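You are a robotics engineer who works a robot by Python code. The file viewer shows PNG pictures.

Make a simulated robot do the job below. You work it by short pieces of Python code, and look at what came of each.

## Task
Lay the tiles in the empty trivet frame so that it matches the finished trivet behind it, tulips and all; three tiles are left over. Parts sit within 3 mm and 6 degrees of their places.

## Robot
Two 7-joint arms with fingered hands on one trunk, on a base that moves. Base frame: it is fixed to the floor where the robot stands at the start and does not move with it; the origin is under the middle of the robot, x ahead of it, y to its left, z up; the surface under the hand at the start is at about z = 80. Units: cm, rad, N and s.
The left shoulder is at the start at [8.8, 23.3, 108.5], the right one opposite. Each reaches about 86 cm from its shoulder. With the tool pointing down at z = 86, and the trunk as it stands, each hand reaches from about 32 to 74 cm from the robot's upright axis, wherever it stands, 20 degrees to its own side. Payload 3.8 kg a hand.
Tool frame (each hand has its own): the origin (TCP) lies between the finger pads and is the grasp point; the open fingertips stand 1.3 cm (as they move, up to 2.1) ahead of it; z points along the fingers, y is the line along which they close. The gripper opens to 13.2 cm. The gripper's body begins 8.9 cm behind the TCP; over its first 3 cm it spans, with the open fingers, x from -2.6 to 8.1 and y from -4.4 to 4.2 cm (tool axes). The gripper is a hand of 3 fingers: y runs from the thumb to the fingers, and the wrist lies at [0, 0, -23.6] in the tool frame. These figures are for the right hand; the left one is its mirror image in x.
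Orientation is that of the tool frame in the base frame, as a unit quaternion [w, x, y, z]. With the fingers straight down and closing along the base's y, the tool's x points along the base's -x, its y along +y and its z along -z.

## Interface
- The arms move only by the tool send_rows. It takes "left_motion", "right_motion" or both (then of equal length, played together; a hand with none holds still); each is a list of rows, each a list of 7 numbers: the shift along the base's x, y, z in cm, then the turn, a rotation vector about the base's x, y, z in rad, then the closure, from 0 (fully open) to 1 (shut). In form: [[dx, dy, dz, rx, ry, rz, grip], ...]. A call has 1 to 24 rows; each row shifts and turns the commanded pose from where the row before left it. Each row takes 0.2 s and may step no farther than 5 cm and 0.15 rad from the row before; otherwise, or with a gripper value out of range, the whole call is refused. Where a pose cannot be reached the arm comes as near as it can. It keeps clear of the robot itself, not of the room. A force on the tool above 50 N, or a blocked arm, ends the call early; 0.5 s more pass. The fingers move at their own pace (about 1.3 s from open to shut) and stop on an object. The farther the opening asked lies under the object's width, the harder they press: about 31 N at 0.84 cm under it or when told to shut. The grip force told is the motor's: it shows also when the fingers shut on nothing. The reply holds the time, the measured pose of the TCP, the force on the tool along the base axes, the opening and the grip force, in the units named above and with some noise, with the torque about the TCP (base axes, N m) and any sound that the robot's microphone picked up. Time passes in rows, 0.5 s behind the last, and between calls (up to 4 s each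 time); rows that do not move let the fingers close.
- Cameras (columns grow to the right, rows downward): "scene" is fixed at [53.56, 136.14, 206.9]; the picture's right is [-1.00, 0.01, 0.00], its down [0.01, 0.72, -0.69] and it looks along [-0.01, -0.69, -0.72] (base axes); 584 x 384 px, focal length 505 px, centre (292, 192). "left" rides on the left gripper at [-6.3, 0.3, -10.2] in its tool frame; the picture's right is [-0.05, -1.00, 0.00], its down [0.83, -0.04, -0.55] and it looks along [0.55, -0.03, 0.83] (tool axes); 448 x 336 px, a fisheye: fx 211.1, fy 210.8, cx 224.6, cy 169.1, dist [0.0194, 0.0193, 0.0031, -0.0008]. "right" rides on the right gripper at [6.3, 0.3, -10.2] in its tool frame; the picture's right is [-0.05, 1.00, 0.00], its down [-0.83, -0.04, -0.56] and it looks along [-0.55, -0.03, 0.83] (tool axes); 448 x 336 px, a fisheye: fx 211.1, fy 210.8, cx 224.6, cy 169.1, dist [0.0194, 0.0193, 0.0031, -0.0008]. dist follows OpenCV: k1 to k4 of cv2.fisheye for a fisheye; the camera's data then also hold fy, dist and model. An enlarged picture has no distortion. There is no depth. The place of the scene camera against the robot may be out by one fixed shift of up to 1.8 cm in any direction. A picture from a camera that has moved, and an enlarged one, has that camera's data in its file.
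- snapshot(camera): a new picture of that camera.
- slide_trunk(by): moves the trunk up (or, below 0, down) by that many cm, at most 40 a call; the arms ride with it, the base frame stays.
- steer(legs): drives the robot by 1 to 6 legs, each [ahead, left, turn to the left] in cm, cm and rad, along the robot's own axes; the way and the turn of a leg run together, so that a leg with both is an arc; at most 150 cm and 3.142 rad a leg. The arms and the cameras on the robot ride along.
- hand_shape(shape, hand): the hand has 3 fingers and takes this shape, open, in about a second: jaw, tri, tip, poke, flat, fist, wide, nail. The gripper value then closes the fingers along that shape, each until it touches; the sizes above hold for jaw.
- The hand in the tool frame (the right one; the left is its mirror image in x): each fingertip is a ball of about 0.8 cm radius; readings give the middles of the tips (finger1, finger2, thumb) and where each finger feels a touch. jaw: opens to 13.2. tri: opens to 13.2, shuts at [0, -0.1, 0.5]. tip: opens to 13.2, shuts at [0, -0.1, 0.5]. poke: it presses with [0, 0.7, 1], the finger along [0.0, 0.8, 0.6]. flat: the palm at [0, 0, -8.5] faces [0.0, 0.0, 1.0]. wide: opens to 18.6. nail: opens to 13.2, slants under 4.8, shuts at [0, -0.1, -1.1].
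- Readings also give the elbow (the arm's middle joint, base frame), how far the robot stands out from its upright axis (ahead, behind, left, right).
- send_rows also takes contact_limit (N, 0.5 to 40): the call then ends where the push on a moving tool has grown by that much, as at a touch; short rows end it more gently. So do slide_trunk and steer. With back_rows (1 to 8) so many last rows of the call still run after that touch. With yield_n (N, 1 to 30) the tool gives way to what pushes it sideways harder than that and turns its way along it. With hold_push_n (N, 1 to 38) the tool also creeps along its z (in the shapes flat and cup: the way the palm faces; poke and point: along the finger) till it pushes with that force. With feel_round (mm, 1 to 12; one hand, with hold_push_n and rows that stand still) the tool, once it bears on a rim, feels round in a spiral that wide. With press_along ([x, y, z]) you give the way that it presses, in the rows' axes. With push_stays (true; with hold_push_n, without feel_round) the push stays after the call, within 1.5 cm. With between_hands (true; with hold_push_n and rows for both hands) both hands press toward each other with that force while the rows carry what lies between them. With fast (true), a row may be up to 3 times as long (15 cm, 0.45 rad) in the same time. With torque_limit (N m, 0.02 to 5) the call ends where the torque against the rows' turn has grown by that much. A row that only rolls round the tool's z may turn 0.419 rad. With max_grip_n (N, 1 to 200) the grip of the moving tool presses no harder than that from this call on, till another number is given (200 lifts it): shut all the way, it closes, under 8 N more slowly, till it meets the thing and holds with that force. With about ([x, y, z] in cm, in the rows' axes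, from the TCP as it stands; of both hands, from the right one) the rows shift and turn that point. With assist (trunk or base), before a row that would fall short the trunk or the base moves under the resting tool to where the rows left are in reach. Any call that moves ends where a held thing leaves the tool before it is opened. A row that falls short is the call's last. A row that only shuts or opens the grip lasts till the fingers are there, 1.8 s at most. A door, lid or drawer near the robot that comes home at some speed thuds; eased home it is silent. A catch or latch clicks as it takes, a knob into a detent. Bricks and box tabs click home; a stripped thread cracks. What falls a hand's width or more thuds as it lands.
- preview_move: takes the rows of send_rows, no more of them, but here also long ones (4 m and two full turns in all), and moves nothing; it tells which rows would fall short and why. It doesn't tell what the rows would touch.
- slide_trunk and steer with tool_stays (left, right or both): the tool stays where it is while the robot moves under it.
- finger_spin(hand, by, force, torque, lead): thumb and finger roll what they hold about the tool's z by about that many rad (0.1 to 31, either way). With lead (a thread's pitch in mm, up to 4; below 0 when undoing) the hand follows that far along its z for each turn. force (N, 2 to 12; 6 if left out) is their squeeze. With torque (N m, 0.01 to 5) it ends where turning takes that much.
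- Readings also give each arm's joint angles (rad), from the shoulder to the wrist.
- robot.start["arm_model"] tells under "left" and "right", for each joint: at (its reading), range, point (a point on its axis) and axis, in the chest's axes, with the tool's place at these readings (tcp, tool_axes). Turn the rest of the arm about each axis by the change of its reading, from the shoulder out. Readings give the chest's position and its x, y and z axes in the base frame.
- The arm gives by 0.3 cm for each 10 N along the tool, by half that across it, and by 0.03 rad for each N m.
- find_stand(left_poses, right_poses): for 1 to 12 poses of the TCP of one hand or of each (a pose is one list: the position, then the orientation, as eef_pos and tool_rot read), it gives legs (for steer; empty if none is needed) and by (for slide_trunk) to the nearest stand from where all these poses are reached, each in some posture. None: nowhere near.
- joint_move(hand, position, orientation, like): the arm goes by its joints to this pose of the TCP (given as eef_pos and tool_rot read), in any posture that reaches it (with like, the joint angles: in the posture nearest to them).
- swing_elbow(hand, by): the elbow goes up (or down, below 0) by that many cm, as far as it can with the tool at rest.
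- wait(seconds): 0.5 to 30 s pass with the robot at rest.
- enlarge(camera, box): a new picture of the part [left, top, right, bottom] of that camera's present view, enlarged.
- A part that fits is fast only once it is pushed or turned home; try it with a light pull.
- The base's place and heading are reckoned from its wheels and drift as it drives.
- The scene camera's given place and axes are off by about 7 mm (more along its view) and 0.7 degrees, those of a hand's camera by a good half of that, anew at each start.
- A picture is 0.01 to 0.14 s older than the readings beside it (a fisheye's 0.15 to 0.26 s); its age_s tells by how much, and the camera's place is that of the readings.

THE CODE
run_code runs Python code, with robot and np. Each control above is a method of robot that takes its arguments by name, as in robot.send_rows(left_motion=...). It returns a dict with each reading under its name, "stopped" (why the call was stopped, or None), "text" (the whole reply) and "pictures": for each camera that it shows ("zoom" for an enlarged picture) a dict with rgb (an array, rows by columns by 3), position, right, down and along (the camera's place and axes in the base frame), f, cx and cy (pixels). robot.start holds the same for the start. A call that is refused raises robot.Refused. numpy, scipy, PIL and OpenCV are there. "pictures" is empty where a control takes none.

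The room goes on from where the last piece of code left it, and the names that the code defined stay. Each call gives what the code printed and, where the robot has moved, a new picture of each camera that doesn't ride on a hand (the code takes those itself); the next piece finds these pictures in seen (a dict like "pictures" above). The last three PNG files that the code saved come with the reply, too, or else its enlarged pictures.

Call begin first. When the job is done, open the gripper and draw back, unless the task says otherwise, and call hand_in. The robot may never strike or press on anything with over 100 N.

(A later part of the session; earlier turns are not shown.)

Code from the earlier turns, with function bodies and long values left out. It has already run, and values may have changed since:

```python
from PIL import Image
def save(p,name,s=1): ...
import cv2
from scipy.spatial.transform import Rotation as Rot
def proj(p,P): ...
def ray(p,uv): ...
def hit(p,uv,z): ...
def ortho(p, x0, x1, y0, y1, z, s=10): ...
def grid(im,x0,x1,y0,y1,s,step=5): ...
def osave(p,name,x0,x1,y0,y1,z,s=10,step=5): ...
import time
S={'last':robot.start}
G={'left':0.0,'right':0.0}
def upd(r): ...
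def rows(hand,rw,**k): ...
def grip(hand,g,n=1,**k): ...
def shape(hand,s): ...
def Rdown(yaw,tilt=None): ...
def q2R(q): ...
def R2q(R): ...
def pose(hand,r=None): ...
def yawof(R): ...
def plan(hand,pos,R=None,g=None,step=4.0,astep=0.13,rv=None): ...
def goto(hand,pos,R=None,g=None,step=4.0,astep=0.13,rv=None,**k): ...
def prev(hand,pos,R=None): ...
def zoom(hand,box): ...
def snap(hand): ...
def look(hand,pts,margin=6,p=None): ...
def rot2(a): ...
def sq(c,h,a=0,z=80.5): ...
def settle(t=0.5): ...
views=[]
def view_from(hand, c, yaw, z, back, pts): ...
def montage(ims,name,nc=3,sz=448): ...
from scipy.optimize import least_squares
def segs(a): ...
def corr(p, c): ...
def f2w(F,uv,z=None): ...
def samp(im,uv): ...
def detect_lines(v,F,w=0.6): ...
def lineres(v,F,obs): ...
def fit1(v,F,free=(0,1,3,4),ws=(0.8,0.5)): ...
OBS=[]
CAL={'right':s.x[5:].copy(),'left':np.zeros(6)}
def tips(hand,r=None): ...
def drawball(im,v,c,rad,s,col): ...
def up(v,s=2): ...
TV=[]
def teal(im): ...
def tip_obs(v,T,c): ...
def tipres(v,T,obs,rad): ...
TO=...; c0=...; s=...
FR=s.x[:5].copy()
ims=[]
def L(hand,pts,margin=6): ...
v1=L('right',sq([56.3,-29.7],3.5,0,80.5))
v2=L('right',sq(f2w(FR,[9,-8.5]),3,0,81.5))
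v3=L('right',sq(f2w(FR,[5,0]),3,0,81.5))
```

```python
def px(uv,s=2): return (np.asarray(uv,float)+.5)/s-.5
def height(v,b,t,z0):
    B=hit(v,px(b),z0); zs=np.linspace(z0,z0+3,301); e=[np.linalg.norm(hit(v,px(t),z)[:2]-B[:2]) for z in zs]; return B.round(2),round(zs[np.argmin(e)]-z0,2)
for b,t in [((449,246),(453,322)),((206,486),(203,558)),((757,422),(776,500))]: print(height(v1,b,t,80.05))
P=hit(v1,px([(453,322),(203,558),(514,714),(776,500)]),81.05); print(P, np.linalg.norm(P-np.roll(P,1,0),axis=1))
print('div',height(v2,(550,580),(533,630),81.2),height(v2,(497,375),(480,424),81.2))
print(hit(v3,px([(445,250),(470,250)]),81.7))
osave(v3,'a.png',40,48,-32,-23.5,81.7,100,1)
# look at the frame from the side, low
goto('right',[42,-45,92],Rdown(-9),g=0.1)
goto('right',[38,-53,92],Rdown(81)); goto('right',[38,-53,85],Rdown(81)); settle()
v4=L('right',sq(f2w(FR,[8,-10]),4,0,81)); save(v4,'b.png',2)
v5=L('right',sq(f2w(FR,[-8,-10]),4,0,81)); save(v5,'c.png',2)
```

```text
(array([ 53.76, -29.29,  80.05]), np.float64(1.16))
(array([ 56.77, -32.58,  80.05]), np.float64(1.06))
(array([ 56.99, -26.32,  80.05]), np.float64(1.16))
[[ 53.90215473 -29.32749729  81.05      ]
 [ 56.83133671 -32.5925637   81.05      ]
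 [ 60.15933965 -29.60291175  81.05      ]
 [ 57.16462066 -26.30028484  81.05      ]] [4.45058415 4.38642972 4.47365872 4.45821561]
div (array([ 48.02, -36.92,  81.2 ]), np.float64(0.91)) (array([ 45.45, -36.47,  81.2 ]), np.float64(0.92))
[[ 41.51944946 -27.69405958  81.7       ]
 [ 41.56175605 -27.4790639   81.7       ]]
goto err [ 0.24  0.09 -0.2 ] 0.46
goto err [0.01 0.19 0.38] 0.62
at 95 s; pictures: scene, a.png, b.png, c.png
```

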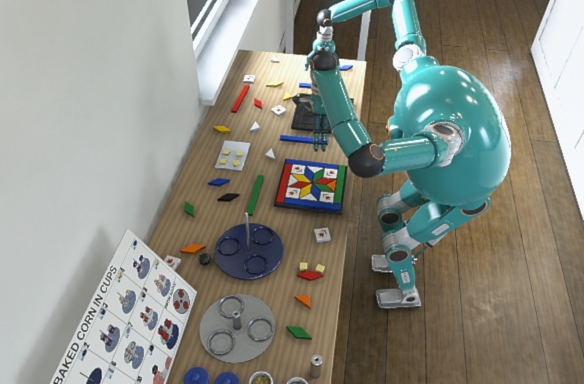

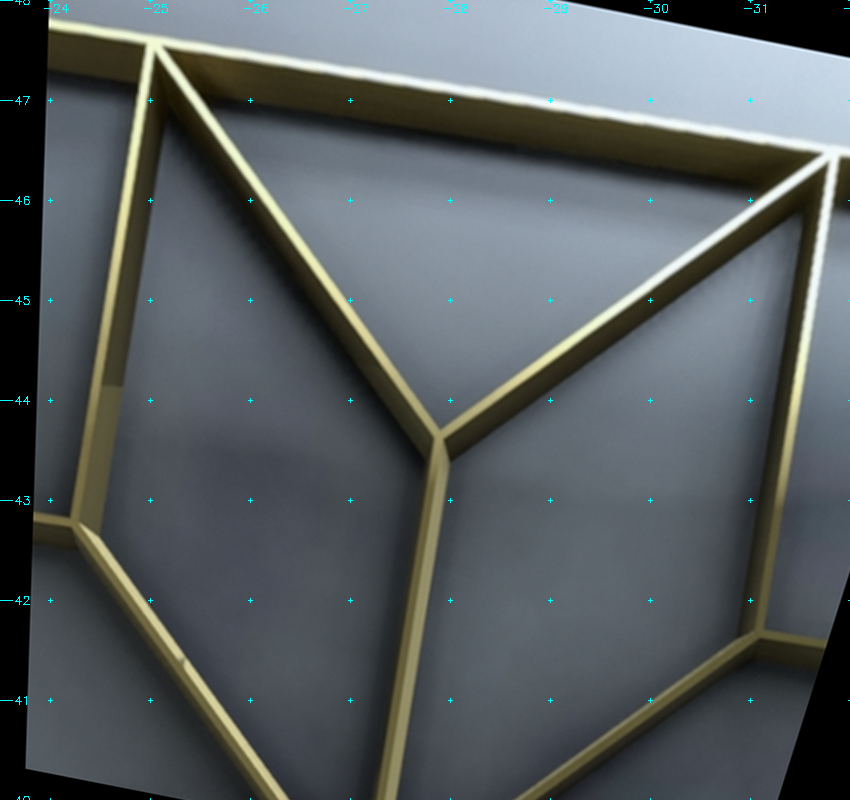

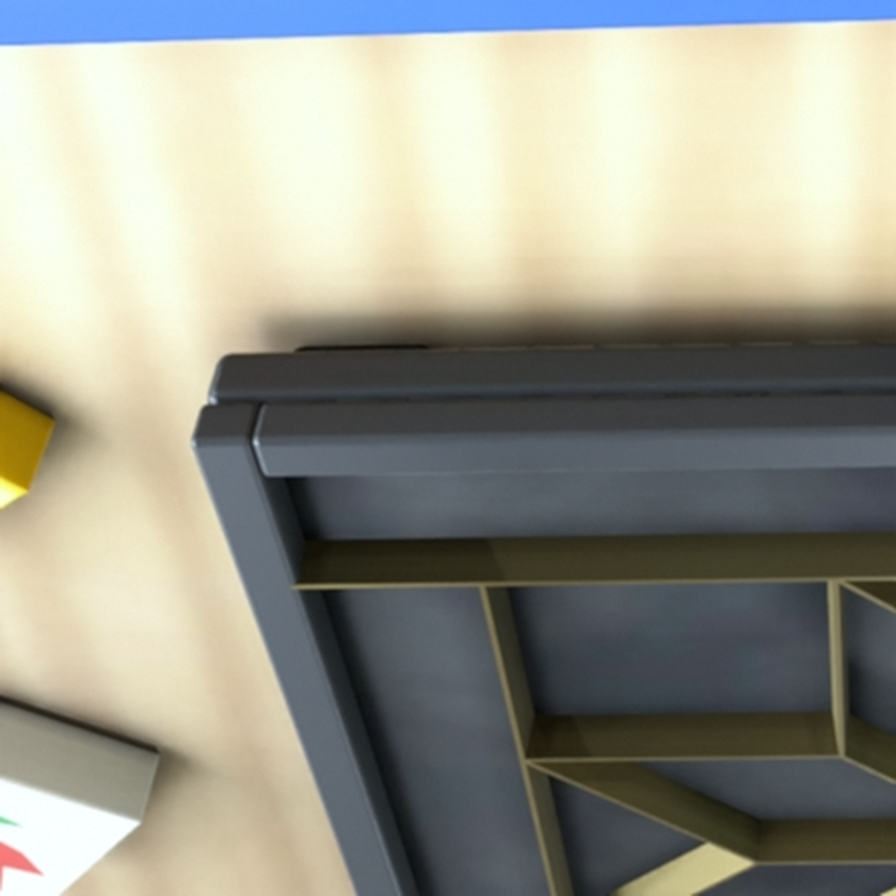

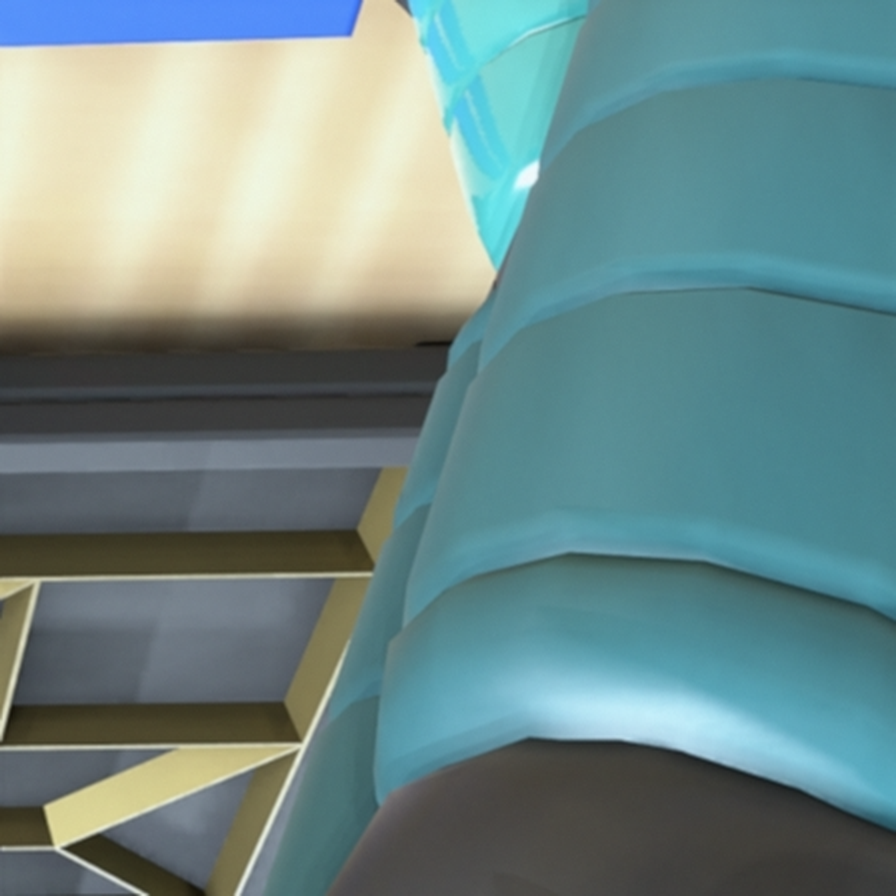

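```python
from scipy.ndimage import gaussian_filter, binary_dilation
ZT=80.1; TH=1.1; A=4.82; INS=0.2
def poly(kind,ins=None):
    ins=INS if ins is None else ins
    if kind=='sq': h=A/2-ins; return np.array([[h,h],[-h,h],[-h,-h],[h,-h]])      # bloom toward local 45 deg
    if kind=='di':
        Ls=A-2*ins*np.sqrt(2); l=Ls*np.cos(np.pi/8); s=Ls*np.sin(np.pi/8); return np.array([[l,0],[0,s],[-l,0],[0,-s]])
    if kind=='tr':   # origin at the incentre, apex toward +x
        r=A*(2-np.sqrt(2))/2-ins; return np.array([[r*np.sqrt(2),0],[-r,r*(1+np.sqrt(2))],[-r,-r*(1+np.sqrt(2))]])
    if kind=='bar': l=BL/2-(ins-INS); w=BW/2-(ins-INS); return np.array([[l,w],[-l,w],[-l,-w],[l,-w]])
BL,BW=18.5,2.0
def TR(T): return Rot.from_rotvec(np.radians([T[4],T[5],0])).as_matrix()@Rot.from_euler('z',T[3],degrees=True).as_matrix()
def t2w(T,P): return np.asarray(P)@TR(T).T+T[:3]
def tile_samples(kind,T,cam,th=None,pg=None):
    th=TH if th is None else th
    pg=poly(kind) if pg is None else pg; cl=(np.asarray(cam)-T[:3])@TR(T); P=[];D=[];W=[];N=[]
    for i in range(len(pg)):
        a,b=pg[i],pg[(i+1)%len(pg)]; Ln=np.linalg.norm(b-a); d=(b-a)/Ln; n=np.array([d[1],-d[0]])
        m=int(min(24,max(6,Ln/0.3)))
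        for t in np.linspace(0.3,Ln-0.3,m):
            q=a+d*t; s=(cl[:2]-q)@n/cl[2]
            if s<=0.0: 
                P.append([*q,-0.05] if s>-1 else [*(q-0.05*n),0]);D.append([*d,0]);W.append(1);N.append(i)
            else:
                P.append([*q,-th]);D.append([*d,0]);W.append(0.6);N.append(i)
                if s>0.2: P.append([*(q-0.025*n),-0.025]);D.append([*d,0]);W.append(0.7);N.append(i)
    return np.array(P),np.array(D),np.array(W),np.array(N)
def fingermask(v):
    im=gaussian_filter(np.asarray(v['rgb']).astype(np.float32),(1,1,0)); hsv=cv2.cvtColor(im/255,cv2.COLOR_RGB2HSV)
    m=(hsv[...,0]>155)&(hsv[...,0]<200)&(hsv[...,1]>0.3)&(hsv[...,2]>0.12)
    m=cv2.morphologyEx(m.astype(np.uint8),cv2.MORPH_OPEN,np.ones((5,5)))
    return cv2.dilate(m,np.ones((9,9)))>0
def prep(v):
    if 'sm' not in v:
        v['sm']=gaussian_filter(np.asarray(v['rgb']).astype(float),(.7,.7,0)); v['fm']=fingermask(v)
    return v
def search(v,P,D,rng,chan=None,sign=None,Nw=None,minG=2.0):
    # returns image point of the edge, its image normal, px per cm, validity
    prep(v); uv=proj(v,P); t=proj(v,P+D*0.05)-uv; sc=np.linalg.norm(t,axis=1)/0.05; t/=np.linalg.norm(t,axis=1)[:,None]; n=np.stack([t[:,1],-t[:,0]],1)
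    if Nw is not None: n*=np.sign(((proj(v,P+Nw*0.05)-uv)*n).sum(1))[:,None]
    k=np.linspace(-1,1,41); R=np.maximum(rng*sc,2.5); s=R[:,None]*k
    Q=uv[:,None,None,:]+s[:,:,None,None]*n[:,None,None,:]+(np.linspace(-1,1,5)[None,None,:,None]*(0.1*sc)[:,None,None,None])*t[:,None,None,:]
    Q=np.nan_to_num(Q,nan=-99); nn=n[:,None,None,:]*0.7
    if chan is None:
        g=np.sqrt(sum((samp(v['sm'][...,c],Q+nn)-samp(v['sm'][...,c],Q-nn)).mean(2)**2 for c in range(3)))/1.4
    else: g=sign*(samp(chan,Q+nn)-samp(chan,Q-nn)).mean(2)/1.4
    ok=~np.isnan(g).any(1); g=np.nan_to_num(g)
    j=np.argmax(g*np.exp(-0.5*(k/0.9)**2),1); ii=np.arange(len(j))
    for _ in range(6):
        jl=np.clip(j-1,0,40); jr=np.clip(j+1,0,40); j=np.where(g[ii,jl]>g[ii,j],jl,np.where(g[ii,jr]>g[ii,j],jr,j))
    ok&=(j>0)&(j<40)&(g[ii,j]>minG)
    e=uv+n*s[ii,j][:,None]; ei=np.int32(np.clip(np.nan_to_num(e),0,[v['fm'].shape[1]-1,v['fm'].shape[0]-1]))
    ok&=~v['fm'][ei[:,1],ei[:,0]]
    return e,n,sc,ok
def coarse(v,kind,T,rad=2.0,arng=180,s=15):
    pg=poly(kind); h=np.abs(pg).max()*(1.42 if kind=='sq' else 1.05)+0.3; H=h+rad
    o=gaussian_filter(ortho(v,T[0]-H,T[0]+H,T[1]-H,T[1]+H,T[2],s).astype(np.float32),(1.2,1.2,0))
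    gx=-np.gradient(o,axis=0); gy=-np.gradient(o,axis=1); best=(-1,)
    n=int(rad*s); sym={'sq':90,'di':180,'tr':360,'bar':180}[kind]; da=1 if kind=='bar' else 3
    for a in (np.arange(0,sym,da) if arng>=sym/2 else T[3]+np.arange(-arng,arng+.1,da)):
        q=pg@rot2(a).T; sc=np.zeros((2*n+1,2*n+1),np.float32)
        for i in range(len(q)):
            p0,p1=q[i],q[(i+1)%len(q)]; d=(p1-p0)/np.linalg.norm(p1-p0)
            g=np.sqrt(np.sqrt(((gx*d[1]-gy*d[0])**2).sum(-1))); g=np.minimum(g,4)
            m=int(np.linalg.norm(p1-p0)/0.4)
            for t in np.linspace(.08,.92,m):
                w=p0+(p1-p0)*t; r_,c_=int(round((H-w[0])*s-.5)),int(round((H-w[1])*s-.5))
                sc+=g[r_-n:r_+n+1,c_-n:c_+n+1]*(4/m if kind=='bar' else 1)
        j=np.unravel_index(sc.argmax(),sc.shape)
        if sc[j]>best[0]: best=(sc[j],T[0]-(j[0]-n)/s,T[1]-(j[1]-n)/s,a)
    return np.array([best[1],best[2],T[2],best[3],0,0],float)
def fit_tile(vs,kind,T,free=(0,1,3),rngs=(0.25,0.15,0.08),prior=None):
    if isinstance(vs,dict): vs=[vs]
    T=np.array(T,float); T0=T.copy(); free=list(free)
    for rng in rngs:
        O=[]
        for v in vs:
            P,D,W,N=tile_samples(kind,T,v['position']); e,n,sc,ok=search(v,t2w(T,P),D@TR(T).T,rng)
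            O.append((v,P[ok],W[ok],e[ok],n[ok],sc[ok],len(ok)))
        def fn(x):
            T2=T.copy(); T2[free]=x
            r=[((proj(v,t2w(T2,P))-e)*n).sum(1)/sc*W for v,P,W,e,n,sc,_ in O]
            if prior is not None: r.append((T2-T0)*np.asarray(prior))
            return np.concatenate(r)
        s=least_squares(fn,T[free],loss='cauchy',f_scale=max(0.02,rng/5)); T[free]=s.x
    info=dict(n=sum(len(o[1]) for o in O),of=sum(o[6] for o in O),inl=int((np.abs(s.fun)<0.03).sum()),med=round(float(np.median(np.abs(s.fun))),3))
    return T,info
def pl(im,v,P,col,s=2,closed=True):
    uv=proj(v,P)
    if np.isfinite(uv).all(): cv2.polylines(im,[np.int32(((uv+.5)*s-.5)*16)],closed,col,1,cv2.LINE_AA,4)
def drawtile(im,v,kind,T,col=(255,0,255),s=2,bottom=True):
    pg=poly(kind); pl(im,v,t2w(T,np.c_[pg,np.full(len(pg),-0.03)]),col,s)
    if bottom: pl(im,v,t2w(T,np.c_[pg,np.full(len(pg),-TH)]),(0,255,255),s)
    return im
t0=time.time()
T=coarse(v1,'sq',[56.5,-29.5,ZT+TH,0,0,0]); print(T)
T,inf=fit_tile(v1,'sq',T); print(T.round(2),inf)
T2,inf=fit_tile(v1,'sq',T,free=(0,1,2,3,4,5)); print(T2.round(2),inf, time.time()-t0)
Image.fromarray(drawtile(up(v1),v1,'sq',T)).save('a.png')
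# frame: far edges of the divider tops
def gold(v):
    if 'gold' not in v:
        im=prep(v)['sm']; v['gold']=(im[...,0]+im[...,1])/2-im[...,2]
    return v['gold']
DW=0.06
def div_samples(F,cam):
    cl=(np.asarray(cam)[:2]-F[:2])@rot2(F[3]); P=[];D=[];N=[]
    for a,b in segs(1.0):
        d=(b-a)/np.linalg.norm(b-a); n=np.array([d[1],-d[0]])
        for t in np.linspace(0.22,0.78,6):
            q=a+(b-a)*t; nn=n*np.sign((q*F[4]-cl)@n); P.append(q);D.append(d);N.append(nn)
    return np.array(P),np.array(D),np.array(N)
def v3d(F,D): return np.c_[D@rot2(F[3]).T,np.zeros(len(D))]
def div_obs(v,F,rng):
    P,D,N=div_samples(F,v['position'])
    e,n,sc,ok=search(v,f2w(F,P*F[4]+N*DW),v3d(F,D),rng,chan=gold(v),sign=-1,Nw=v3d(F,N),minG=2.5)
    return P[ok],N[ok],e[ok],n[ok],sc[ok]
def div_res(v,F,o,dw=None):
    P,N,e,n,sc=o; return ((proj(v,f2w(F,P*F[4]+N*(DW if dw is None else dw)))-e)*n).sum(1)/sc
for v in views:
    vv=corr(v,CAL['right']); F=FR.copy(); F[2]=81.85; dw=DW
    for rng in (0.35,0.15):
        o=div_obs(vv,F,rng)
        s=least_squares(lambda x:div_res(vv,np.r_[x[0],x[1],81.85,x[2],x[3]],o,x[4]),[F[0],F[1],F[3],F[4],dw],loss='cauchy',f_scale=0.03); F[[0,1,3,4]]=s.x[:4]; dw=s.x[4]
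    print(F.round(3),round(dw,3),len(o[0]),np.median(np.abs(s.fun)).round(4))
```

```text
[ 56.9        -29.43333333  81.2         42.           0.
   0.        ]
[ 56.91 -29.47  81.2   42.6    0.     0.  ] {'n': 84, 'of': 84, 'inl': 60, 'med': 0.017}
[ 56.54 -29.47  81.53  43.24   1.28   1.15] {'n': 84, 'of': 84, 'inl': 76, 'med': 0.014} 0.8020222187042236
[ 38.7   -27.062  81.85   -9.018   4.832] 0.11 216 0.0131
[ 38.777 -27.151  81.85   -9.071   4.838] 0.09 214 0.0143
[ 38.861 -27.256  81.85   -9.14    4.83 ] 0.112 216 0.0138
[ 38.715 -27.01   81.85   -9.209   4.869] 0.087 216 0.0144
[ 38.821 -27.079  81.85   -9.076   4.846] 0.118 216 0.0147
[ 38.826 -26.97   81.85   -9.064   4.841] 0.093 216 0.0087
[ 38.763 -27.024  81.85   -9.12    4.831] 0.109 216 0.0102
[ 38.828 -27.199  81.85   -9.166   4.826] 0.121 216 0.0159
[ 38.828 -27.042  81.85   -9.046   4.818] 0.088 216 0.0105
[ 38.87  -26.982  81.85   -9.107   4.815] 0.119 216 0.0131
at 95 s; pictures: a.png
```

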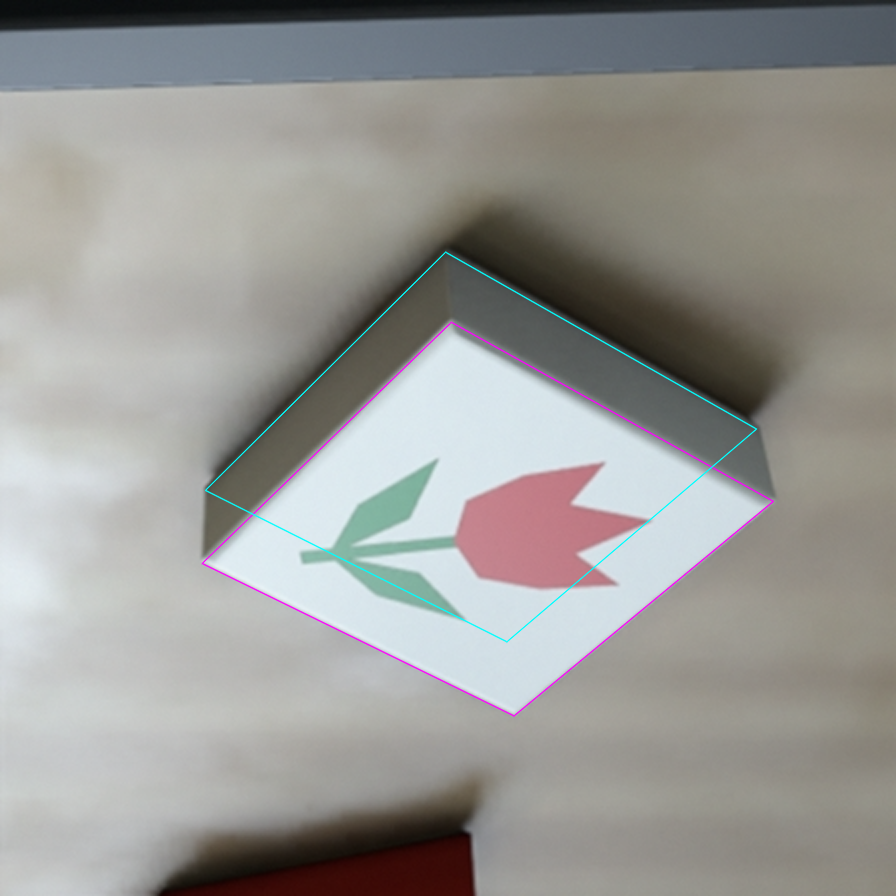

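```python
def fine(hand,pos,R,tol=0.04,atol=0.25,n=3,**k):
    for i in range(n):
        p,Rc=pose(hand); e=np.linalg.norm(np.asarray(pos)-p); ea=np.degrees(Rot.from_matrix(R@Rc.T).magnitude())
        if e<tol and ea<atol: break
        rw=plan(hand,pos,R,step=1.5); rw+=[[0,0,0,0,0,0,G[hand]]]
        r=rows(hand,rw,**k)
        if r.get('stopped'): break
    p,Rc=pose(hand); return (np.asarray(pos)-p).round(2),round(np.degrees(Rot.from_matrix(R@Rc.T).magnitude()),2)
def gfor(gap): return float(np.clip(1-gap/13.2,0,1))
def turn_to(hand,pos,yaw,g=None,**k):
    # turn about z by way of the wrist's free range (yaw is unwrapped)
    p,Rc=pose(hand); y0=yawof(Rc); y0+=360*round((S['yaw']-y0)/360)
    Rt=Rdown(yaw); n=max(1,int(np.ceil(abs(yaw-y0)/90)))
    for i in range(1,n+1):
        r=goto(hand,p+(np.asarray(pos)-p)*i/n,Rdown(y0+(yaw-y0)*i/n),g,**k)
        S['yaw']=y0+(yaw-y0)*i/n
        if r.get('stopped'): break
    return r
S['yaw']=81
def tpts(kind,T,m=0.6):
    pg=poly(kind,INS-m*(0.4 if kind in('di','tr') else 1)); return np.r_[t2w(T,np.c_[pg,np.zeros(len(pg))]),t2w(T,np.c_[pg,np.full(len(pg),-TH)])]
goto('right',[38,-53,92],Rdown(81))
TT=T.copy(); VS=[]
for yaw in (42.6,-47.4):
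    turn_to('right',[TT[0],TT[1],90],yaw,g=gfor(7.5))
    goto('right',[TT[0],TT[1],84],Rdown(yaw))
    print(fine('right',[TT[0],TT[1],84],Rdown(yaw)))
    v=L('right',tpts('sq',TT)); VS.append(v)
    T1,inf=fit_tile(v,'sq',TT); print(T1.round(2),inf)
    T2,inf=fit_tile(v,'sq',T1,free=(0,1,2,3,4,5)); print(T2.round(2),inf)
    Image.fromarray(drawtile(up(v),v,'sq',T1)).save('a%d.png'%len(VS))
    goto('right',[TT[0],TT[1],88],Rdown(yaw))
```

```text
(array([-0.11,  0.07, -0.16]), np.float64(0.38))
[ 57.08 -29.57  81.2   42.97   0.     0.  ] {'n': 54, 'of': 70, 'inl': 41, 'med': 0.007}
[ 56.96 -29.6   81.52  42.9    0.4   -0.44] {'n': 70, 'of': 70, 'inl': 70, 'med': 0.005}
(array([-0.08, -0.05, -0.01]), np.float64(0.27))
[ 56.72 -29.57  81.2   42.98   0.     0.  ] {'n': 70, 'of': 70, 'inl': 53, 'med': 0.015}
[ 56.68 -29.51  81.36  42.36   0.63   0.8 ] {'n': 70, 'of': 70, 'inl': 69, 'med': 0.005}
at 107 s; pictures: scene, a1.png, a2.png
```

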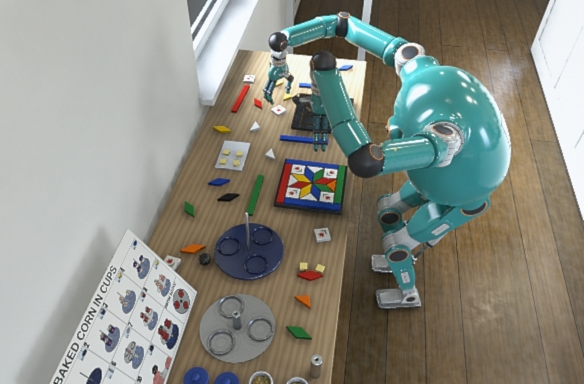

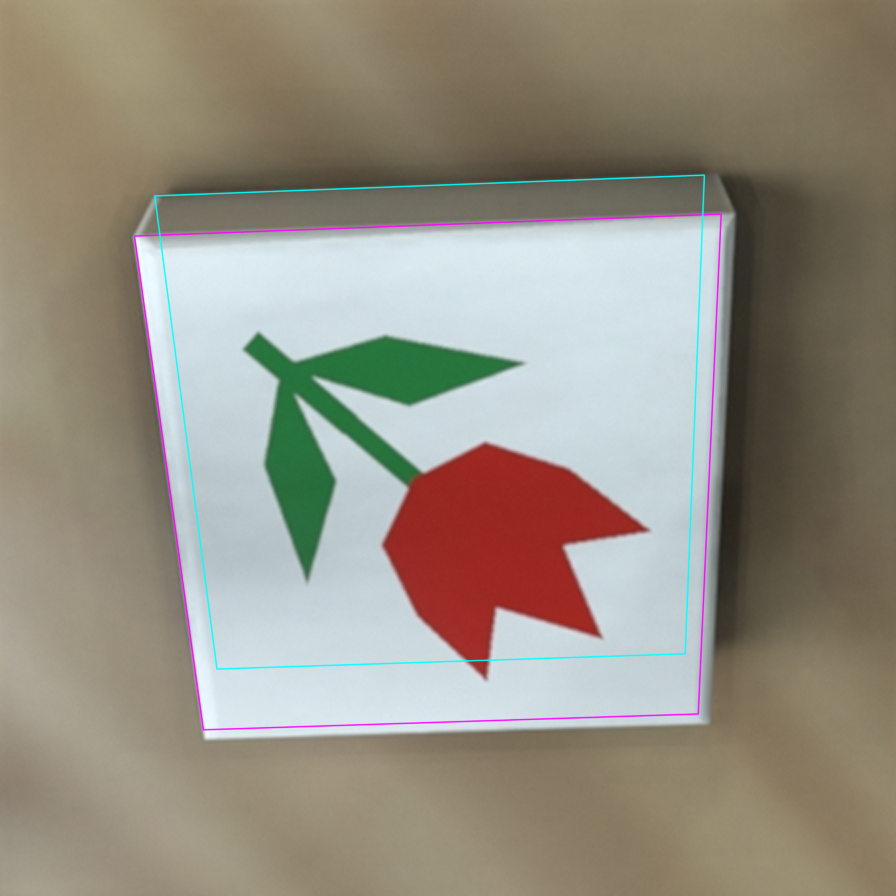

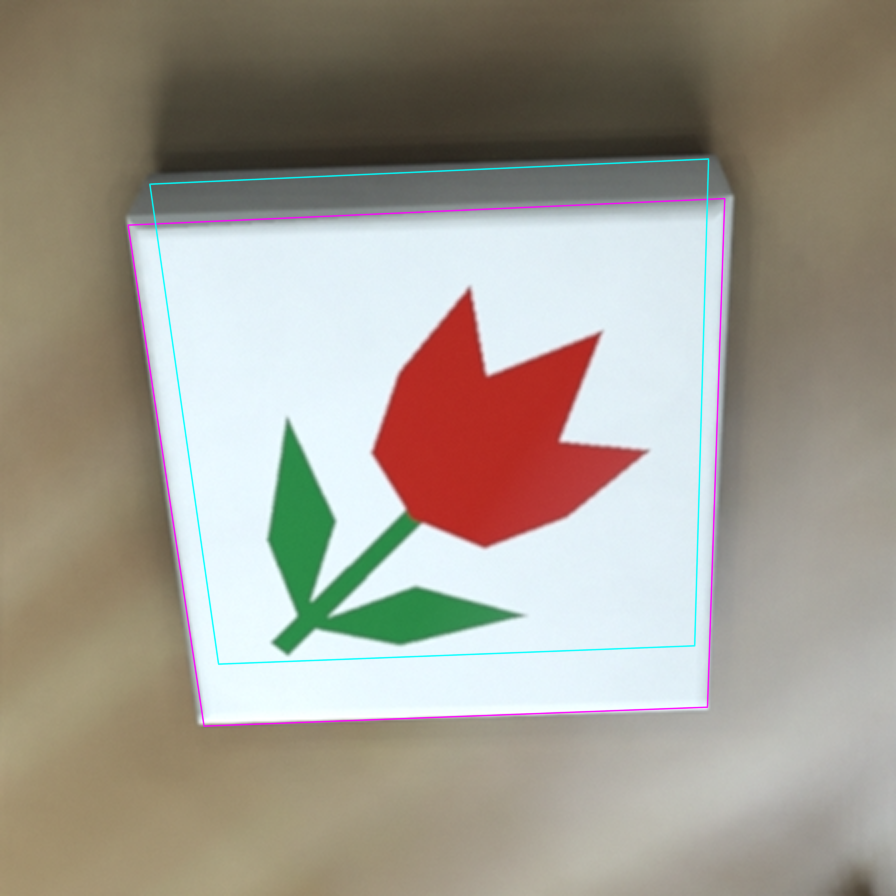

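```python
INS=0.165; A=4.83
yaw=-47.4
goto('right',[TT[0],TT[1],84],Rdown(yaw))
def rep(tag):
    global Tl
    v=L('right',tpts('sq',TT)); Tl,inf=fit_tile(v,'sq',TT,free=(0,1,2,3))
    p,R=pose('right'); print(tag,'meas',p,np.degrees(Rot.from_matrix(R@Rdown(yaw).T).as_rotvec()).round(2),'tile',Tl[:4].round(2),'rel',(p-Tl[:3]).round(2),inf['med'])
rep('start'); settle(1); rep('wait'); settle(2); rep('wait')
for d in [(0.05,0,0)]*4+[(-0.05,0,0)]*4+[(0,0.1,0)]*2+[(0,-0.1,0)]*2+[(0,0,-0.3)]*3+[(0,0,0)]*2:
    rows('right',[list(d)+[0,0,0,G['right']]]); rep(d)
```

```text
start meas [ 57.07 -29.38  83.97] [-0.01  0.26  0.37] tile [ 57.   -29.58  80.82  42.58] rel [0.07 0.2  3.15] 0.007
wait meas [ 57.05 -29.4   83.97] [-0.01  0.26  0.37] tile [ 56.9  -29.71  81.19  42.6 ] rel [0.15 0.31 2.78] 0.008
wait meas [ 57.06 -29.4   83.97] [-0.01  0.26  0.37] tile [ 56.9  -29.72  81.17  42.62] rel [0.16 0.32 2.8 ] 0.008
(0.05, 0, 0) meas [ 57.06 -29.4   83.97] [-0.01  0.26  0.37] tile [ 56.9  -29.71  81.17  42.62] rel [0.16 0.31 2.8 ] 0.007
(0.05, 0, 0) meas [ 57.11 -29.46  84.03] [-0.01  0.26  0.37] tile [ 56.97 -29.65  81.2   42.61] rel [0.14 0.19 2.83] 0.01
(0.05, 0, 0) meas [ 57.11 -29.46  84.04] [-0.01  0.26  0.37] tile [ 56.88 -29.67  81.22  42.55] rel [0.23 0.21 2.82] 0.007
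(0.05, 0, 0) meas [ 57.12 -29.46  84.04] [-0.01  0.26  0.37] tile [ 56.87 -29.66  81.2   42.57] rel [0.25 0.2  2.84] 0.008
(-0.05, 0, 0) meas [ 57.12 -29.46  84.04] [-0.01  0.26  0.37] tile [ 56.87 -29.66  81.21  42.62] rel [0.25 0.2  2.83] 0.01
(-0.05, 0, 0) meas [ 57.12 -29.46  84.04] [-0.01  0.26  0.37] tile [ 56.87 -29.66  81.22  42.62] rel [0.25 0.2  2.82] 0.01
(-0.05, 0, 0) meas [ 56.96 -29.36  84.04] [0.05 0.1  0.27] tile [ 56.76 -29.59  81.15  42.6 ] rel [0.2  0.23 2.89] 0.01
(-0.05, 0, 0) meas [ 56.96 -29.37  84.03] [0.05 0.1  0.27] tile [ 56.86 -29.71  81.13  42.63] rel [0.1  0.34 2.9 ] 0.009
(0, 0.1, 0) meas [ 56.94 -29.3   84.21] [0.   0.   0.37] tile [ 56.89 -29.61  81.09  42.57] rel [0.05 0.31 3.12] 0.007
(0, 0.1, 0) meas [ 57.   -29.27  84.15] [-0.01  0.26  0.37] tile [ 56.81 -29.53  81.22  42.51] rel [0.19 0.26 2.93] 0.007
(0, -0.1, 0) meas [ 57.01 -29.34  84.14] [-0.06  0.15  0.48] tile [ 56.97 -29.68  81.31  42.7 ] rel [0.04 0.34 2.83] 0.004
(0, -0.1, 0) meas [ 57.14 -29.55  84.2 ] [-0.06  0.15  0.48] tile [ 56.79 -29.66  81.16  42.77] rel [0.35 0.11 3.04] 0.005
(0, 0, -0.3) meas [ 56.88 -29.46  83.8 ] [-0.01  0.26  0.27] tile [ 56.97 -29.69  80.89  42.51] rel [-0.09  0.23  2.91] 0.007
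(0, 0, -0.3) meas [ 57.04 -29.47  83.52] [-0.01  0.26  0.27] tile [ 56.84 -29.72  80.92  42.65] rel [0.2  0.25 2.6 ] 0.007
(0, 0, -0.3) meas [ 56.98 -29.41  83.29] [0.05 0.1  0.37] tile [ 56.86 -29.63  80.98  42.59] rel [0.12 0.22 2.31] 0.008
(0, 0, 0) meas [ 56.97 -29.39  83.29] [0.05 0.1  0.37] tile [ 56.86 -29.61  81.21  42.59] rel [0.11 0.22 2.08] 0.009
(0, 0, 0) meas [ 56.97 -29.39  83.3 ] [0.05 0.1  0.37] tile [ 56.86 -29.62  81.22  42.58] rel [0.11 0.23 2.08] 0.009
at 118 s; pictures: scene, 235_zoom.png, 238_zoom.png, 241_zoom.png
```

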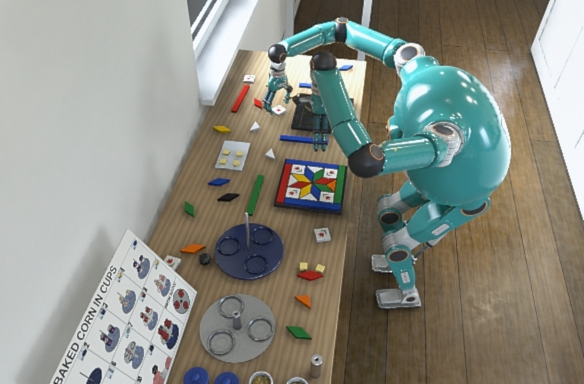

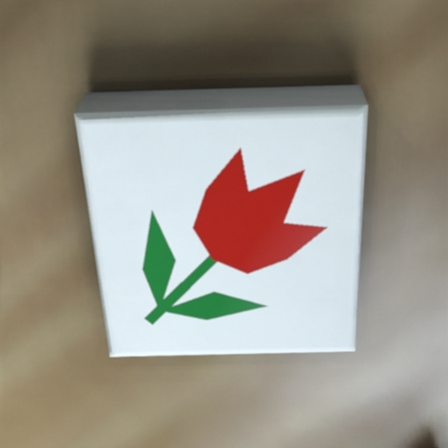

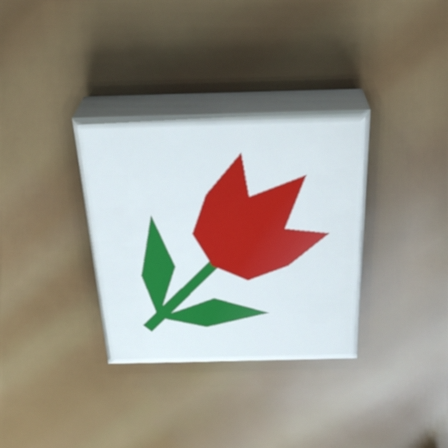

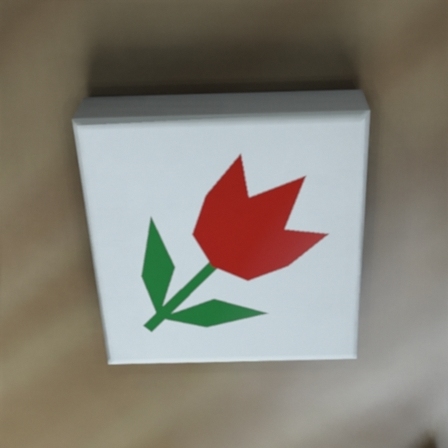

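```python
rng=np.random.default_rng(0)
base=np.array([TT[0],TT[1],84.0])
goto('right',base,Rdown(yaw)); settle(1); rep('start'); cum=np.zeros(3)
for d in [(0.2,0,0)]*2+[(-0.2,0,0)]*3+[(0,0.2,0)]*2+[(0,-0.2,0)]*3+[(0,0,-0.3)]*3+[(0,0,0.9),(0,0,-0.9),(0,0,0.9),(0,0,-0.9)]:
    r=rows('right',[list(d)+[0,0,0,G['right']]]); cum+=d; p1=pose('right')[0]; settle(1); rep(str(d)+' err '+str((pose('right')[0]-base-cum).round(2))+' late '+str((pose('right')[0]-p1).round(2)))
print(S['last']['text'])
```

```text
start meas [ 56.99 -29.4   83.92] [-0.06  0.15 -0.14] tile [ 56.85 -29.58  81.14  42.8 ] rel [0.14 0.18 2.78] 0.008
(0.2, 0, 0) err [ 0.17  0.04 -0.09] late [0.   0.01 0.  ] meas [ 57.28 -29.43  83.91] [ 0.05  0.1  -0.14] tile [ 56.8  -29.61  81.26  42.77] rel [0.48 0.18 2.65] 0.006
(0.2, 0, 0) err [ 0.1  -0.13 -0.17] late [-0.02  0.02  0.  ] meas [ 57.41 -29.6   83.83] [ 0.05  0.1  -0.14] tile [ 56.8  -29.57  81.16  42.82] rel [ 0.61 -0.03  2.67] 0.005
(-0.2, 0, 0) err [ 0.18 -0.   -0.16] late [ 0.02 -0.01  0.01] meas [ 57.29 -29.47  83.84] [-0.01  0.26 -0.25] tile [ 56.88 -29.62  81.12  42.62] rel [0.41 0.15 2.72] 0.009
(-0.2, 0, 0) err [ 0.01 -0.09 -0.01] late [0.01 0.01 0.  ] meas [ 56.92 -29.56  83.99] [-0.01  0.26 -0.25] tile [ 56.81 -29.58  81.17  42.5 ] rel [0.11 0.02 2.82] 0.007
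(-0.2, 0, 0) err [ 0.1  -0.21 -0.01] late [0.01 0.02 0.  ] meas [ 56.81 -29.68  83.99] [-0.01  0.26 -0.25] tile [ 56.89 -29.6   81.17  42.73] rel [-0.08 -0.08  2.82] 0.005
(0, 0.2, 0) err [ 0.21 -0.11 -0.07] late [ 0.   -0.01  0.01] meas [ 56.92 -29.38  83.93] [ 0.05  0.1  -0.14] tile [ 56.77 -29.65  81.18  42.63] rel [0.15 0.27 2.75] 0.01
(0, 0.2, 0) err [ 0.07 -0.09 -0.01] late [0.   0.   0.01] meas [ 56.78 -29.16  83.99] [ 0.05  0.1  -0.25] tile [ 56.82 -29.7   81.25  42.57] rel [-0.04  0.54  2.74] 0.008
(0, -0.2, 0) err [ 0.09 -0.13 -0.1 ] late [0.01 0.02 0.  ] meas [ 56.8 -29.4  83.9] [ 0.05  0.1  -0.25] tile [ 56.83 -29.72  81.09  42.52] rel [-0.03  0.32  2.81] 0.008
(0, -0.2, 0) err [ 0.15 -0.08 -0.11] late [0.   0.01 0.  ] meas [ 56.86 -29.55  83.89] [ 0.05  0.1  -0.25] tile [ 56.83 -29.66  81.12  42.59] rel [0.03 0.11 2.77] 0.008
(0, -0.2, 0) err [ 0.06 -0.03 -0.06] late [ 0.   -0.01 -0.01] meas [ 56.77 -29.7   83.94] [ 0.05  0.1  -0.25] tile [ 56.92 -29.68  81.14  42.61] rel [-0.15 -0.02  2.8 ] 0.007
(0, 0, -0.3) err [ 0.06 -0.06 -0.1 ] late [0.   0.01 0.01] meas [ 56.77 -29.73  83.6 ] [ 0.05  0.1  -0.25] tile [ 56.87 -29.65  81.07  42.53] rel [-0.1  -0.08  2.53] 0.007
(0, 0, -0.3) err [ 0.14 -0.    0.02] late [-0.01  0.   -0.01] meas [ 56.85 -29.67  83.42] [ 0.05  0.1  -0.25] tile [ 56.92 -29.57  81.17  42.55] rel [-0.07 -0.1   2.25] 0.007
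(0, 0, -0.3) err [ 0.09 -0.08 -0.21] late [-0.02  0.01  0.  ] meas [ 56.8  -29.75  82.89] [ 0.05  0.1  -0.25] tile [ 56.91 -29.61  81.28  42.75] rel [-0.11 -0.14  1.61] 0.007
(0, 0, 0.9) err [ 0.04 -0.06 -0.15] late [ 0.01 -0.01 -0.01] meas [ 56.75 -29.73  83.85] [ 0.05  0.1  -0.25] tile [ 56.87 -29.73  81.14  42.4 ] rel [-0.12 -0.    2.71] 0.008
(0, 0, -0.9) err [-0.01 -0.05 -0.14] late [ 0.03  0.02 -0.03] meas [ 56.7  -29.72  82.96] [ 0.05  0.1  -0.25] tile [ 56.89 -29.69  81.2   42.58] rel [-0.19 -0.03  1.76] 0.008
(0, 0, 0.9) err [-0.06 -0.01 -0.01] late [0.02 0.   0.  ] meas [ 56.65 -29.68  83.99] [ 0.05  0.1  -0.25] tile [ 56.86 -29.64  81.16  42.54] rel [-0.21 -0.04  2.83] 0.007
(0, 0, -0.9) err [-0.05  0.07 -0.08] late [-0.01  0.    0.01] meas [ 56.66 -29.6   83.02] [ 0.05  0.1  -0.14] tile [ 56.86 -29.65  81.25  42.5 ] rel [-0.2   0.05  1.77] 0.008
clock: 145.1
left_eef_pos: [43.72, 16.3, 107.86]
left_tool_rot: [0.0, -0.001, 1.0, 0.001]
left_ft_force: [-0.3, -0.4, -0.7]
left_mean force: [0.2, -0.06, -0.05]
left_ft_torque: [0.0, -0.04, -0.02]
left_finger_gap: 13.19
left_grasp_force: 0.1
left_shape: jaw
left_fingertips: [[-1.16, 7.37, 0.47], [1.2, 7.39, 0.44], [0.05, -7.47, 0.41]]
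left_joint angles: [2.194, 1.19, -1.005, 1.838, -1.126, 1.946, -0.295]
left_elbow: [33.31, 41.61, 119.39]
right_eef_pos: [56.66, -29.6, 83.02]
right_tool_rot: [-0.001, 0.403, 0.915, 0.0]
right_ft_force: [-0.3, -0.6, 0.6]
right_mean force: [-0.16, -0.28, -0.09]
right_ft_torque: [-0.01, 0.02, 0.02]
right_finger_gap: 7.45
right_grasp_force: 0.1
right_shape: jaw
right_fingertips: [[1.21, 4.49, 0.49], [-1.21, 4.48, 0.52], [0.0, -4.67, 0.31]]
right_joint angles: [1.665, 1.248, -1.133, 1.546, 1.573, -1.541, -0.056]
right_elbow: [31.87, -46.34, 107.67]
trunk travel left (down, up): [-37.5, 10.7]
robot x, y, heading: [0.07, 0.09, 0.001]
stands out: [63.4, 28.0, 48.6, 52.9]
chest position: [4.15, 0.01, 107.54]
chest axes: [[0.8938, 0.0, -0.4485], [0.0, 1.0, 0.0], [0.4485, 0.0, 0.8938]]
at 145 s; pictures: scene, 306_zoom.png, 310_zoom.png, 314_zoom.png
```

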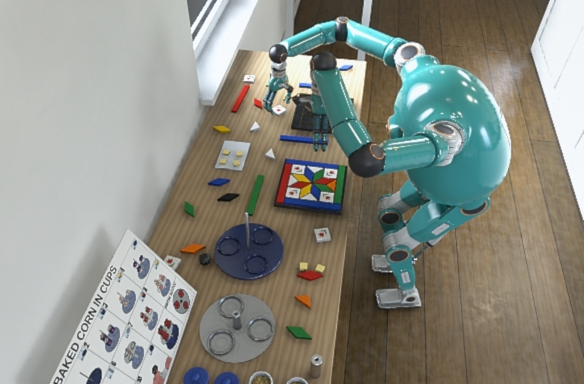

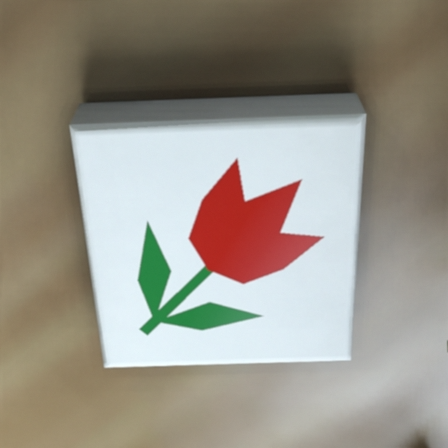

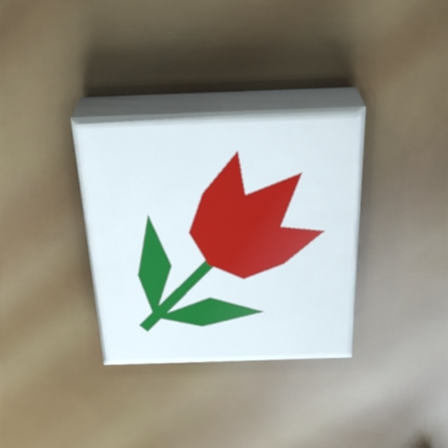

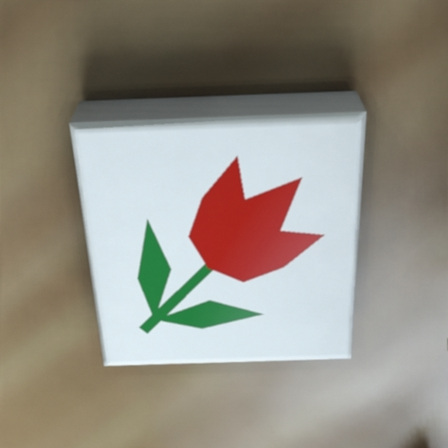

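```python
X=[];Ms=[]
for v in views+[t[0] for t in TV]:
    p,R=v['tool']; M=np.array([v['right'],v['down'],v['along']]).T
    X.append((v['position']-p)@R); Ms.append(R.T@M)
X=np.array(X); print(X.round(2)); Mm=Rot.from_matrix(np.array(Ms)).mean()
print(np.degrees((Rot.from_matrix(np.array(Ms))*Mm.inv()).as_rotvec()).round(2)); print(Mm.as_matrix().round(4))
for i in range(3): print(snap('right')['position'], settle(.5)['right_eef_pos'])
```

```text
[[  6.29   0.36 -10.12]
 [  6.34   0.29 -10.04]
 [  6.4    0.09 -10.06]
 [  6.35   0.33 -10.23]
 [  6.4    0.31 -10.21]
 [  6.34   0.15 -10.16]
 [  6.23   0.43 -10.22]
 [  6.19   0.33 -10.17]
 [  6.25   0.29 -10.2 ]
 [  6.41   0.47 -10.28]
 [  6.3    0.38 -10.15]
 [  6.29   0.39 -10.16]
 [  6.29   0.39 -10.16]
 [  6.3    0.38 -10.15]
 [  6.3    0.38 -10.15]
 [  6.29   0.39 -10.15]
 [  6.29   0.39 -10.15]
 [  6.29   0.39 -10.16]
 [  6.29   0.39 -10.16]
 [  6.29   0.39 -10.16]
 [  6.29   0.39 -10.15]]
[[-0.03  0.05 -0.17]
 [-0.06 -0.16  0.06]
 [-0.01 -0.16 -0.03]
 [-0.21 -0.05 -0.02]
 [-0.04  0.05 -0.19]
 [-0.04 -0.04 -0.12]
 [ 0.15  0.06  0.02]
 [ 0.02 -0.2   0.12]
 [ 0.05 -0.23 -0.15]
 [-0.04 -0.04 -0.13]
 [ 0.02  0.07  0.05]
 [ 0.02  0.07  0.06]
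 [ 0.02  0.07  0.05]
 [ 0.02  0.06  0.06]
 [ 0.02  0.06  0.06]
 [ 0.02  0.07  0.05]
 [ 0.02  0.07  0.05]
 [ 0.02  0.06  0.06]
 [ 0.02  0.06  0.06]
 [ 0.02  0.07  0.05]
 [ 0.02  0.07  0.06]]
[[-5.160e-02 -8.312e-01 -5.536e-01]
 [ 9.987e-01 -4.260e-02 -2.910e-02]
 [ 6.000e-04 -5.544e-01  8.323e-01]]
[ 52.79 -24.81  93.26] [56.66, -29.61, 83.02]
[ 52.8  -24.82  93.26] [56.66, -29.6, 83.02]
[ 52.8  -24.82  93.26] [56.66, -29.6, 83.02]
at 147 s; pictures: scene
```

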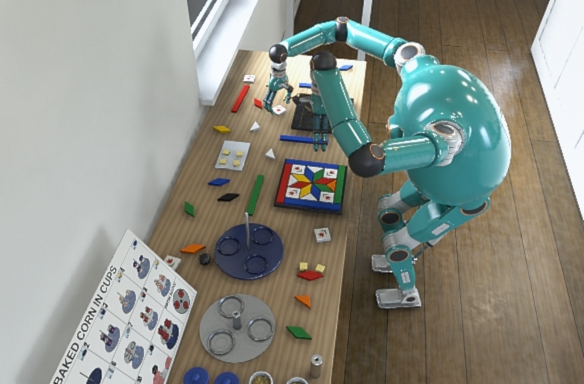

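```python
X0={'right':np.array([6.32,0.31,-10.17])}; M0={'right':Rot.from_matrix(np.array(Ms[:11])).mean().as_matrix()}
def toolpose(v,hand):
    p,R=v['tool0'] if 'tool0' in v else v['tool']; c,M=v['cam0'] if 'cam0' in v else (v['position'],np.array([v['right'],v['down'],v['along']]).T)
    R2=Rot.from_matrix(M).as_matrix()@M0[hand].T; Ra=Rot.from_matrix(np.array([R,R2])).mean().as_matrix()
    return (p+(c-R2@X0[hand]))/2,Ra
def fixv(v,hand,c=None):
    q=dict(v)
    if 'cam0' not in q: q['cam0']=(v['position'],np.array([v['right'],v['down'],v['along']]).T); q['tool0']=v['tool']
    p,R=toolpose(q,hand); q['tool']=(p,R); q['position']=p+R@X0[hand]; q['right'],q['down'],q['along']=(R@M0[hand]).T
    return corr(q,CAL[hand] if c is None else c)
TT_=[]
for (v,T) in TV:
    p,R=v['tool']; p2,R2=toolpose(v,'right'); TT_.append(((T-p)@R)@R2.T+p2)
V0=[fixv(v,'right',np.zeros(6)) for v in views]; TV0=[fixv(v,'right',np.zeros(6)) for v,_ in TV]
def fn(x):
    return np.concatenate([lineres(corr(v,x[5:11]),x[:5],o)*0.3 for v,o in zip(V0,OBS)]+[tipres(corr(v,x[5:11]),T,o,x[11]) for v,T,o in zip(TV0,TT_,TO) if o]+[x[5:8]/0.4*0.05,x[8:11]/0.007*0.05])
s=least_squares(fn,np.r_[FR,c0,0.8],loss='soft_l1',f_scale=0.04,x_scale=[1,1,1,1,1,1,1,1,.01,.01,.01,1])
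print(s.x.round(4),np.sqrt(np.mean(s.fun**2))); CAL['right']=s.x[5:11].copy(); FR=s.x[:5].copy()
DW=0.085
for v in views:
    vv=fixv(v,'right'); F=FR.copy(); F[2]=81.85; F[4]=A
    for rg in (0.35,0.15):
        o=div_obs(vv,F,rg)
        s=least_squares(lambda x:div_res(vv,np.r_[x,A],o),F[:4],loss='cauchy',f_scale=0.03); F[:4]=s.x
    print(F.round(3),len(o[0]),np.median(np.abs(s.fun)).round(4))
def L(hand,pts,margin=6): return fixv(look(hand,pts,margin),hand)
def rel():
    v=L('right',tpts('sq',TT)); Tl,inf=fit_tile(v,'sq',TT,free=(0,1,2,3,4,5)); p,R=v['tool']
    q=(p-Tl[:3])@TR(Tl)@rot3(42.6).T; return q,Tl[3]-yawof(R)
def rot3(a): return Rot.from_euler('z',a,degrees=True).as_matrix()
goto('right',base,Rdown(yaw)); settle(.6); q0,a0=rel(); cum=np.zeros(3); ql=q0
for d in [(0.1,0,0)]*3+[(-0.1,0,0)]*4+[(0,0.1,0)]*3+[(0,-0.1,0)]*4+[(0,0,-0.3)]*3+[(0,0,0.9),(0,0,-0.9)]:
    r=rows('right',[list(d)+[0,0,0,G['right']]]); cum+=d; settle(.6); q,a=rel(); print(d,'moved',(q-ql).round(2),'cum err',(q-q0-cum).round(2),round(a-a0,2)); ql=q
```

```text
[ 3.87733e+01 -2.70262e+01  8.15255e+01 -9.24410e+00  4.83020e+00
  1.86000e-02  2.21300e-01 -3.90000e-03  1.10000e-03  7.00000e-03
 -1.14000e-02  7.96100e-01] 0.034122982646793865
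[ 38.739 -27.09   81.921  -9.208   4.83 ] 216 0.0115
[ 38.777 -27.102  81.926  -9.15    4.83 ] 214 0.0106
[ 38.789 -27.135  81.942  -9.261   4.83 ] 216 0.0128
[ 38.744 -27.05   81.997  -9.311   4.83 ] 216 0.0103
[ 38.793 -27.059  82.017  -9.286   4.83 ] 215 0.0134
[ 38.774 -26.931  81.921  -9.209   4.83 ] 216 0.0092
[ 38.781 -27.026  81.866  -9.229   4.83 ] 216 0.0094
[ 38.806 -27.113  81.914  -9.254   4.83 ] 216 0.0124
[ 38.878 -27.01   81.73   -9.227   4.83 ] 216 0.0091
[ 38.77  -26.977  81.802  -9.249   4.83 ] 215 0.0174
(0.1, 0, 0) moved [ 0.16 -0.01  0.01] cum err [ 0.06 -0.01  0.01] -0.01
(0.1, 0, 0) moved [0.1  0.01 0.01] cum err [0.07 0.   0.02] 0.02
(0.1, 0, 0) moved [-0.  0. -0.] cum err [-0.04  0.01  0.02] 0.01
(-0.1, 0, 0) moved [-0. -0.  0.] cum err [0.06 0.01 0.02] 0.05
(-0.1, 0, 0) moved [-0.1   0.01 -0.  ] cum err [0.06 0.01 0.02] 0.0
(-0.1, 0, 0) moved [-0.1  -0.02 -0.01] cum err [ 0.05 -0.01  0.  ] -0.01
(-0.1, 0, 0) moved [-0.1  -0.01 -0.01] cum err [ 0.05 -0.01 -0.01] 0.03
(0, 0.1, 0) moved [0.   0.11 0.  ] cum err [ 0.05 -0.01 -0.01] -0.02
(0, 0.1, 0) moved [0.   0.11 0.02] cum err [ 0.05 -0.    0.01] -0.01
(0, 0.1, 0) moved [-0.    0.   -0.01] cum err [ 0.05 -0.1   0.01] -0.02
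(0, -0.1, 0) moved [-0.    0.04 -0.01] cum err [ 0.05  0.04 -0.  ] -0.01
(0, -0.1, 0) moved [-0.   -0.11 -0.03] cum err [ 0.05  0.03 -0.03] 0.04
(0, -0.1, 0) moved [-0.   -0.1   0.02] cum err [ 0.05  0.03 -0.01] 0.02
(0, -0.1, 0) moved [ 0.   -0.11 -0.01] cum err [ 0.05  0.02 -0.02] 0.06
(0, 0, -0.3) moved [-0.   -0.11 -0.29] cum err [ 0.04 -0.09 -0.01] -0.05
(0, 0, -0.3) moved [ 0.01  0.04 -0.33] cum err [ 0.05 -0.04 -0.04] -0.54
(0, 0, -0.3) moved [-0.01 -0.01 -0.3 ] cum err [ 0.05 -0.06 -0.04] -0.52
(0, 0, 0.9) moved [0.   0.01 0.96] cum err [ 0.05 -0.05  0.02] -0.5
(0, 0, -0.9) moved [ 0.02 -0.08 -1.04] cum err [ 0.06 -0.14 -0.12] -0.53
at 168 s; pictures: scene, 394_zoom.png, 398_zoom.png, 402_zoom.png
```

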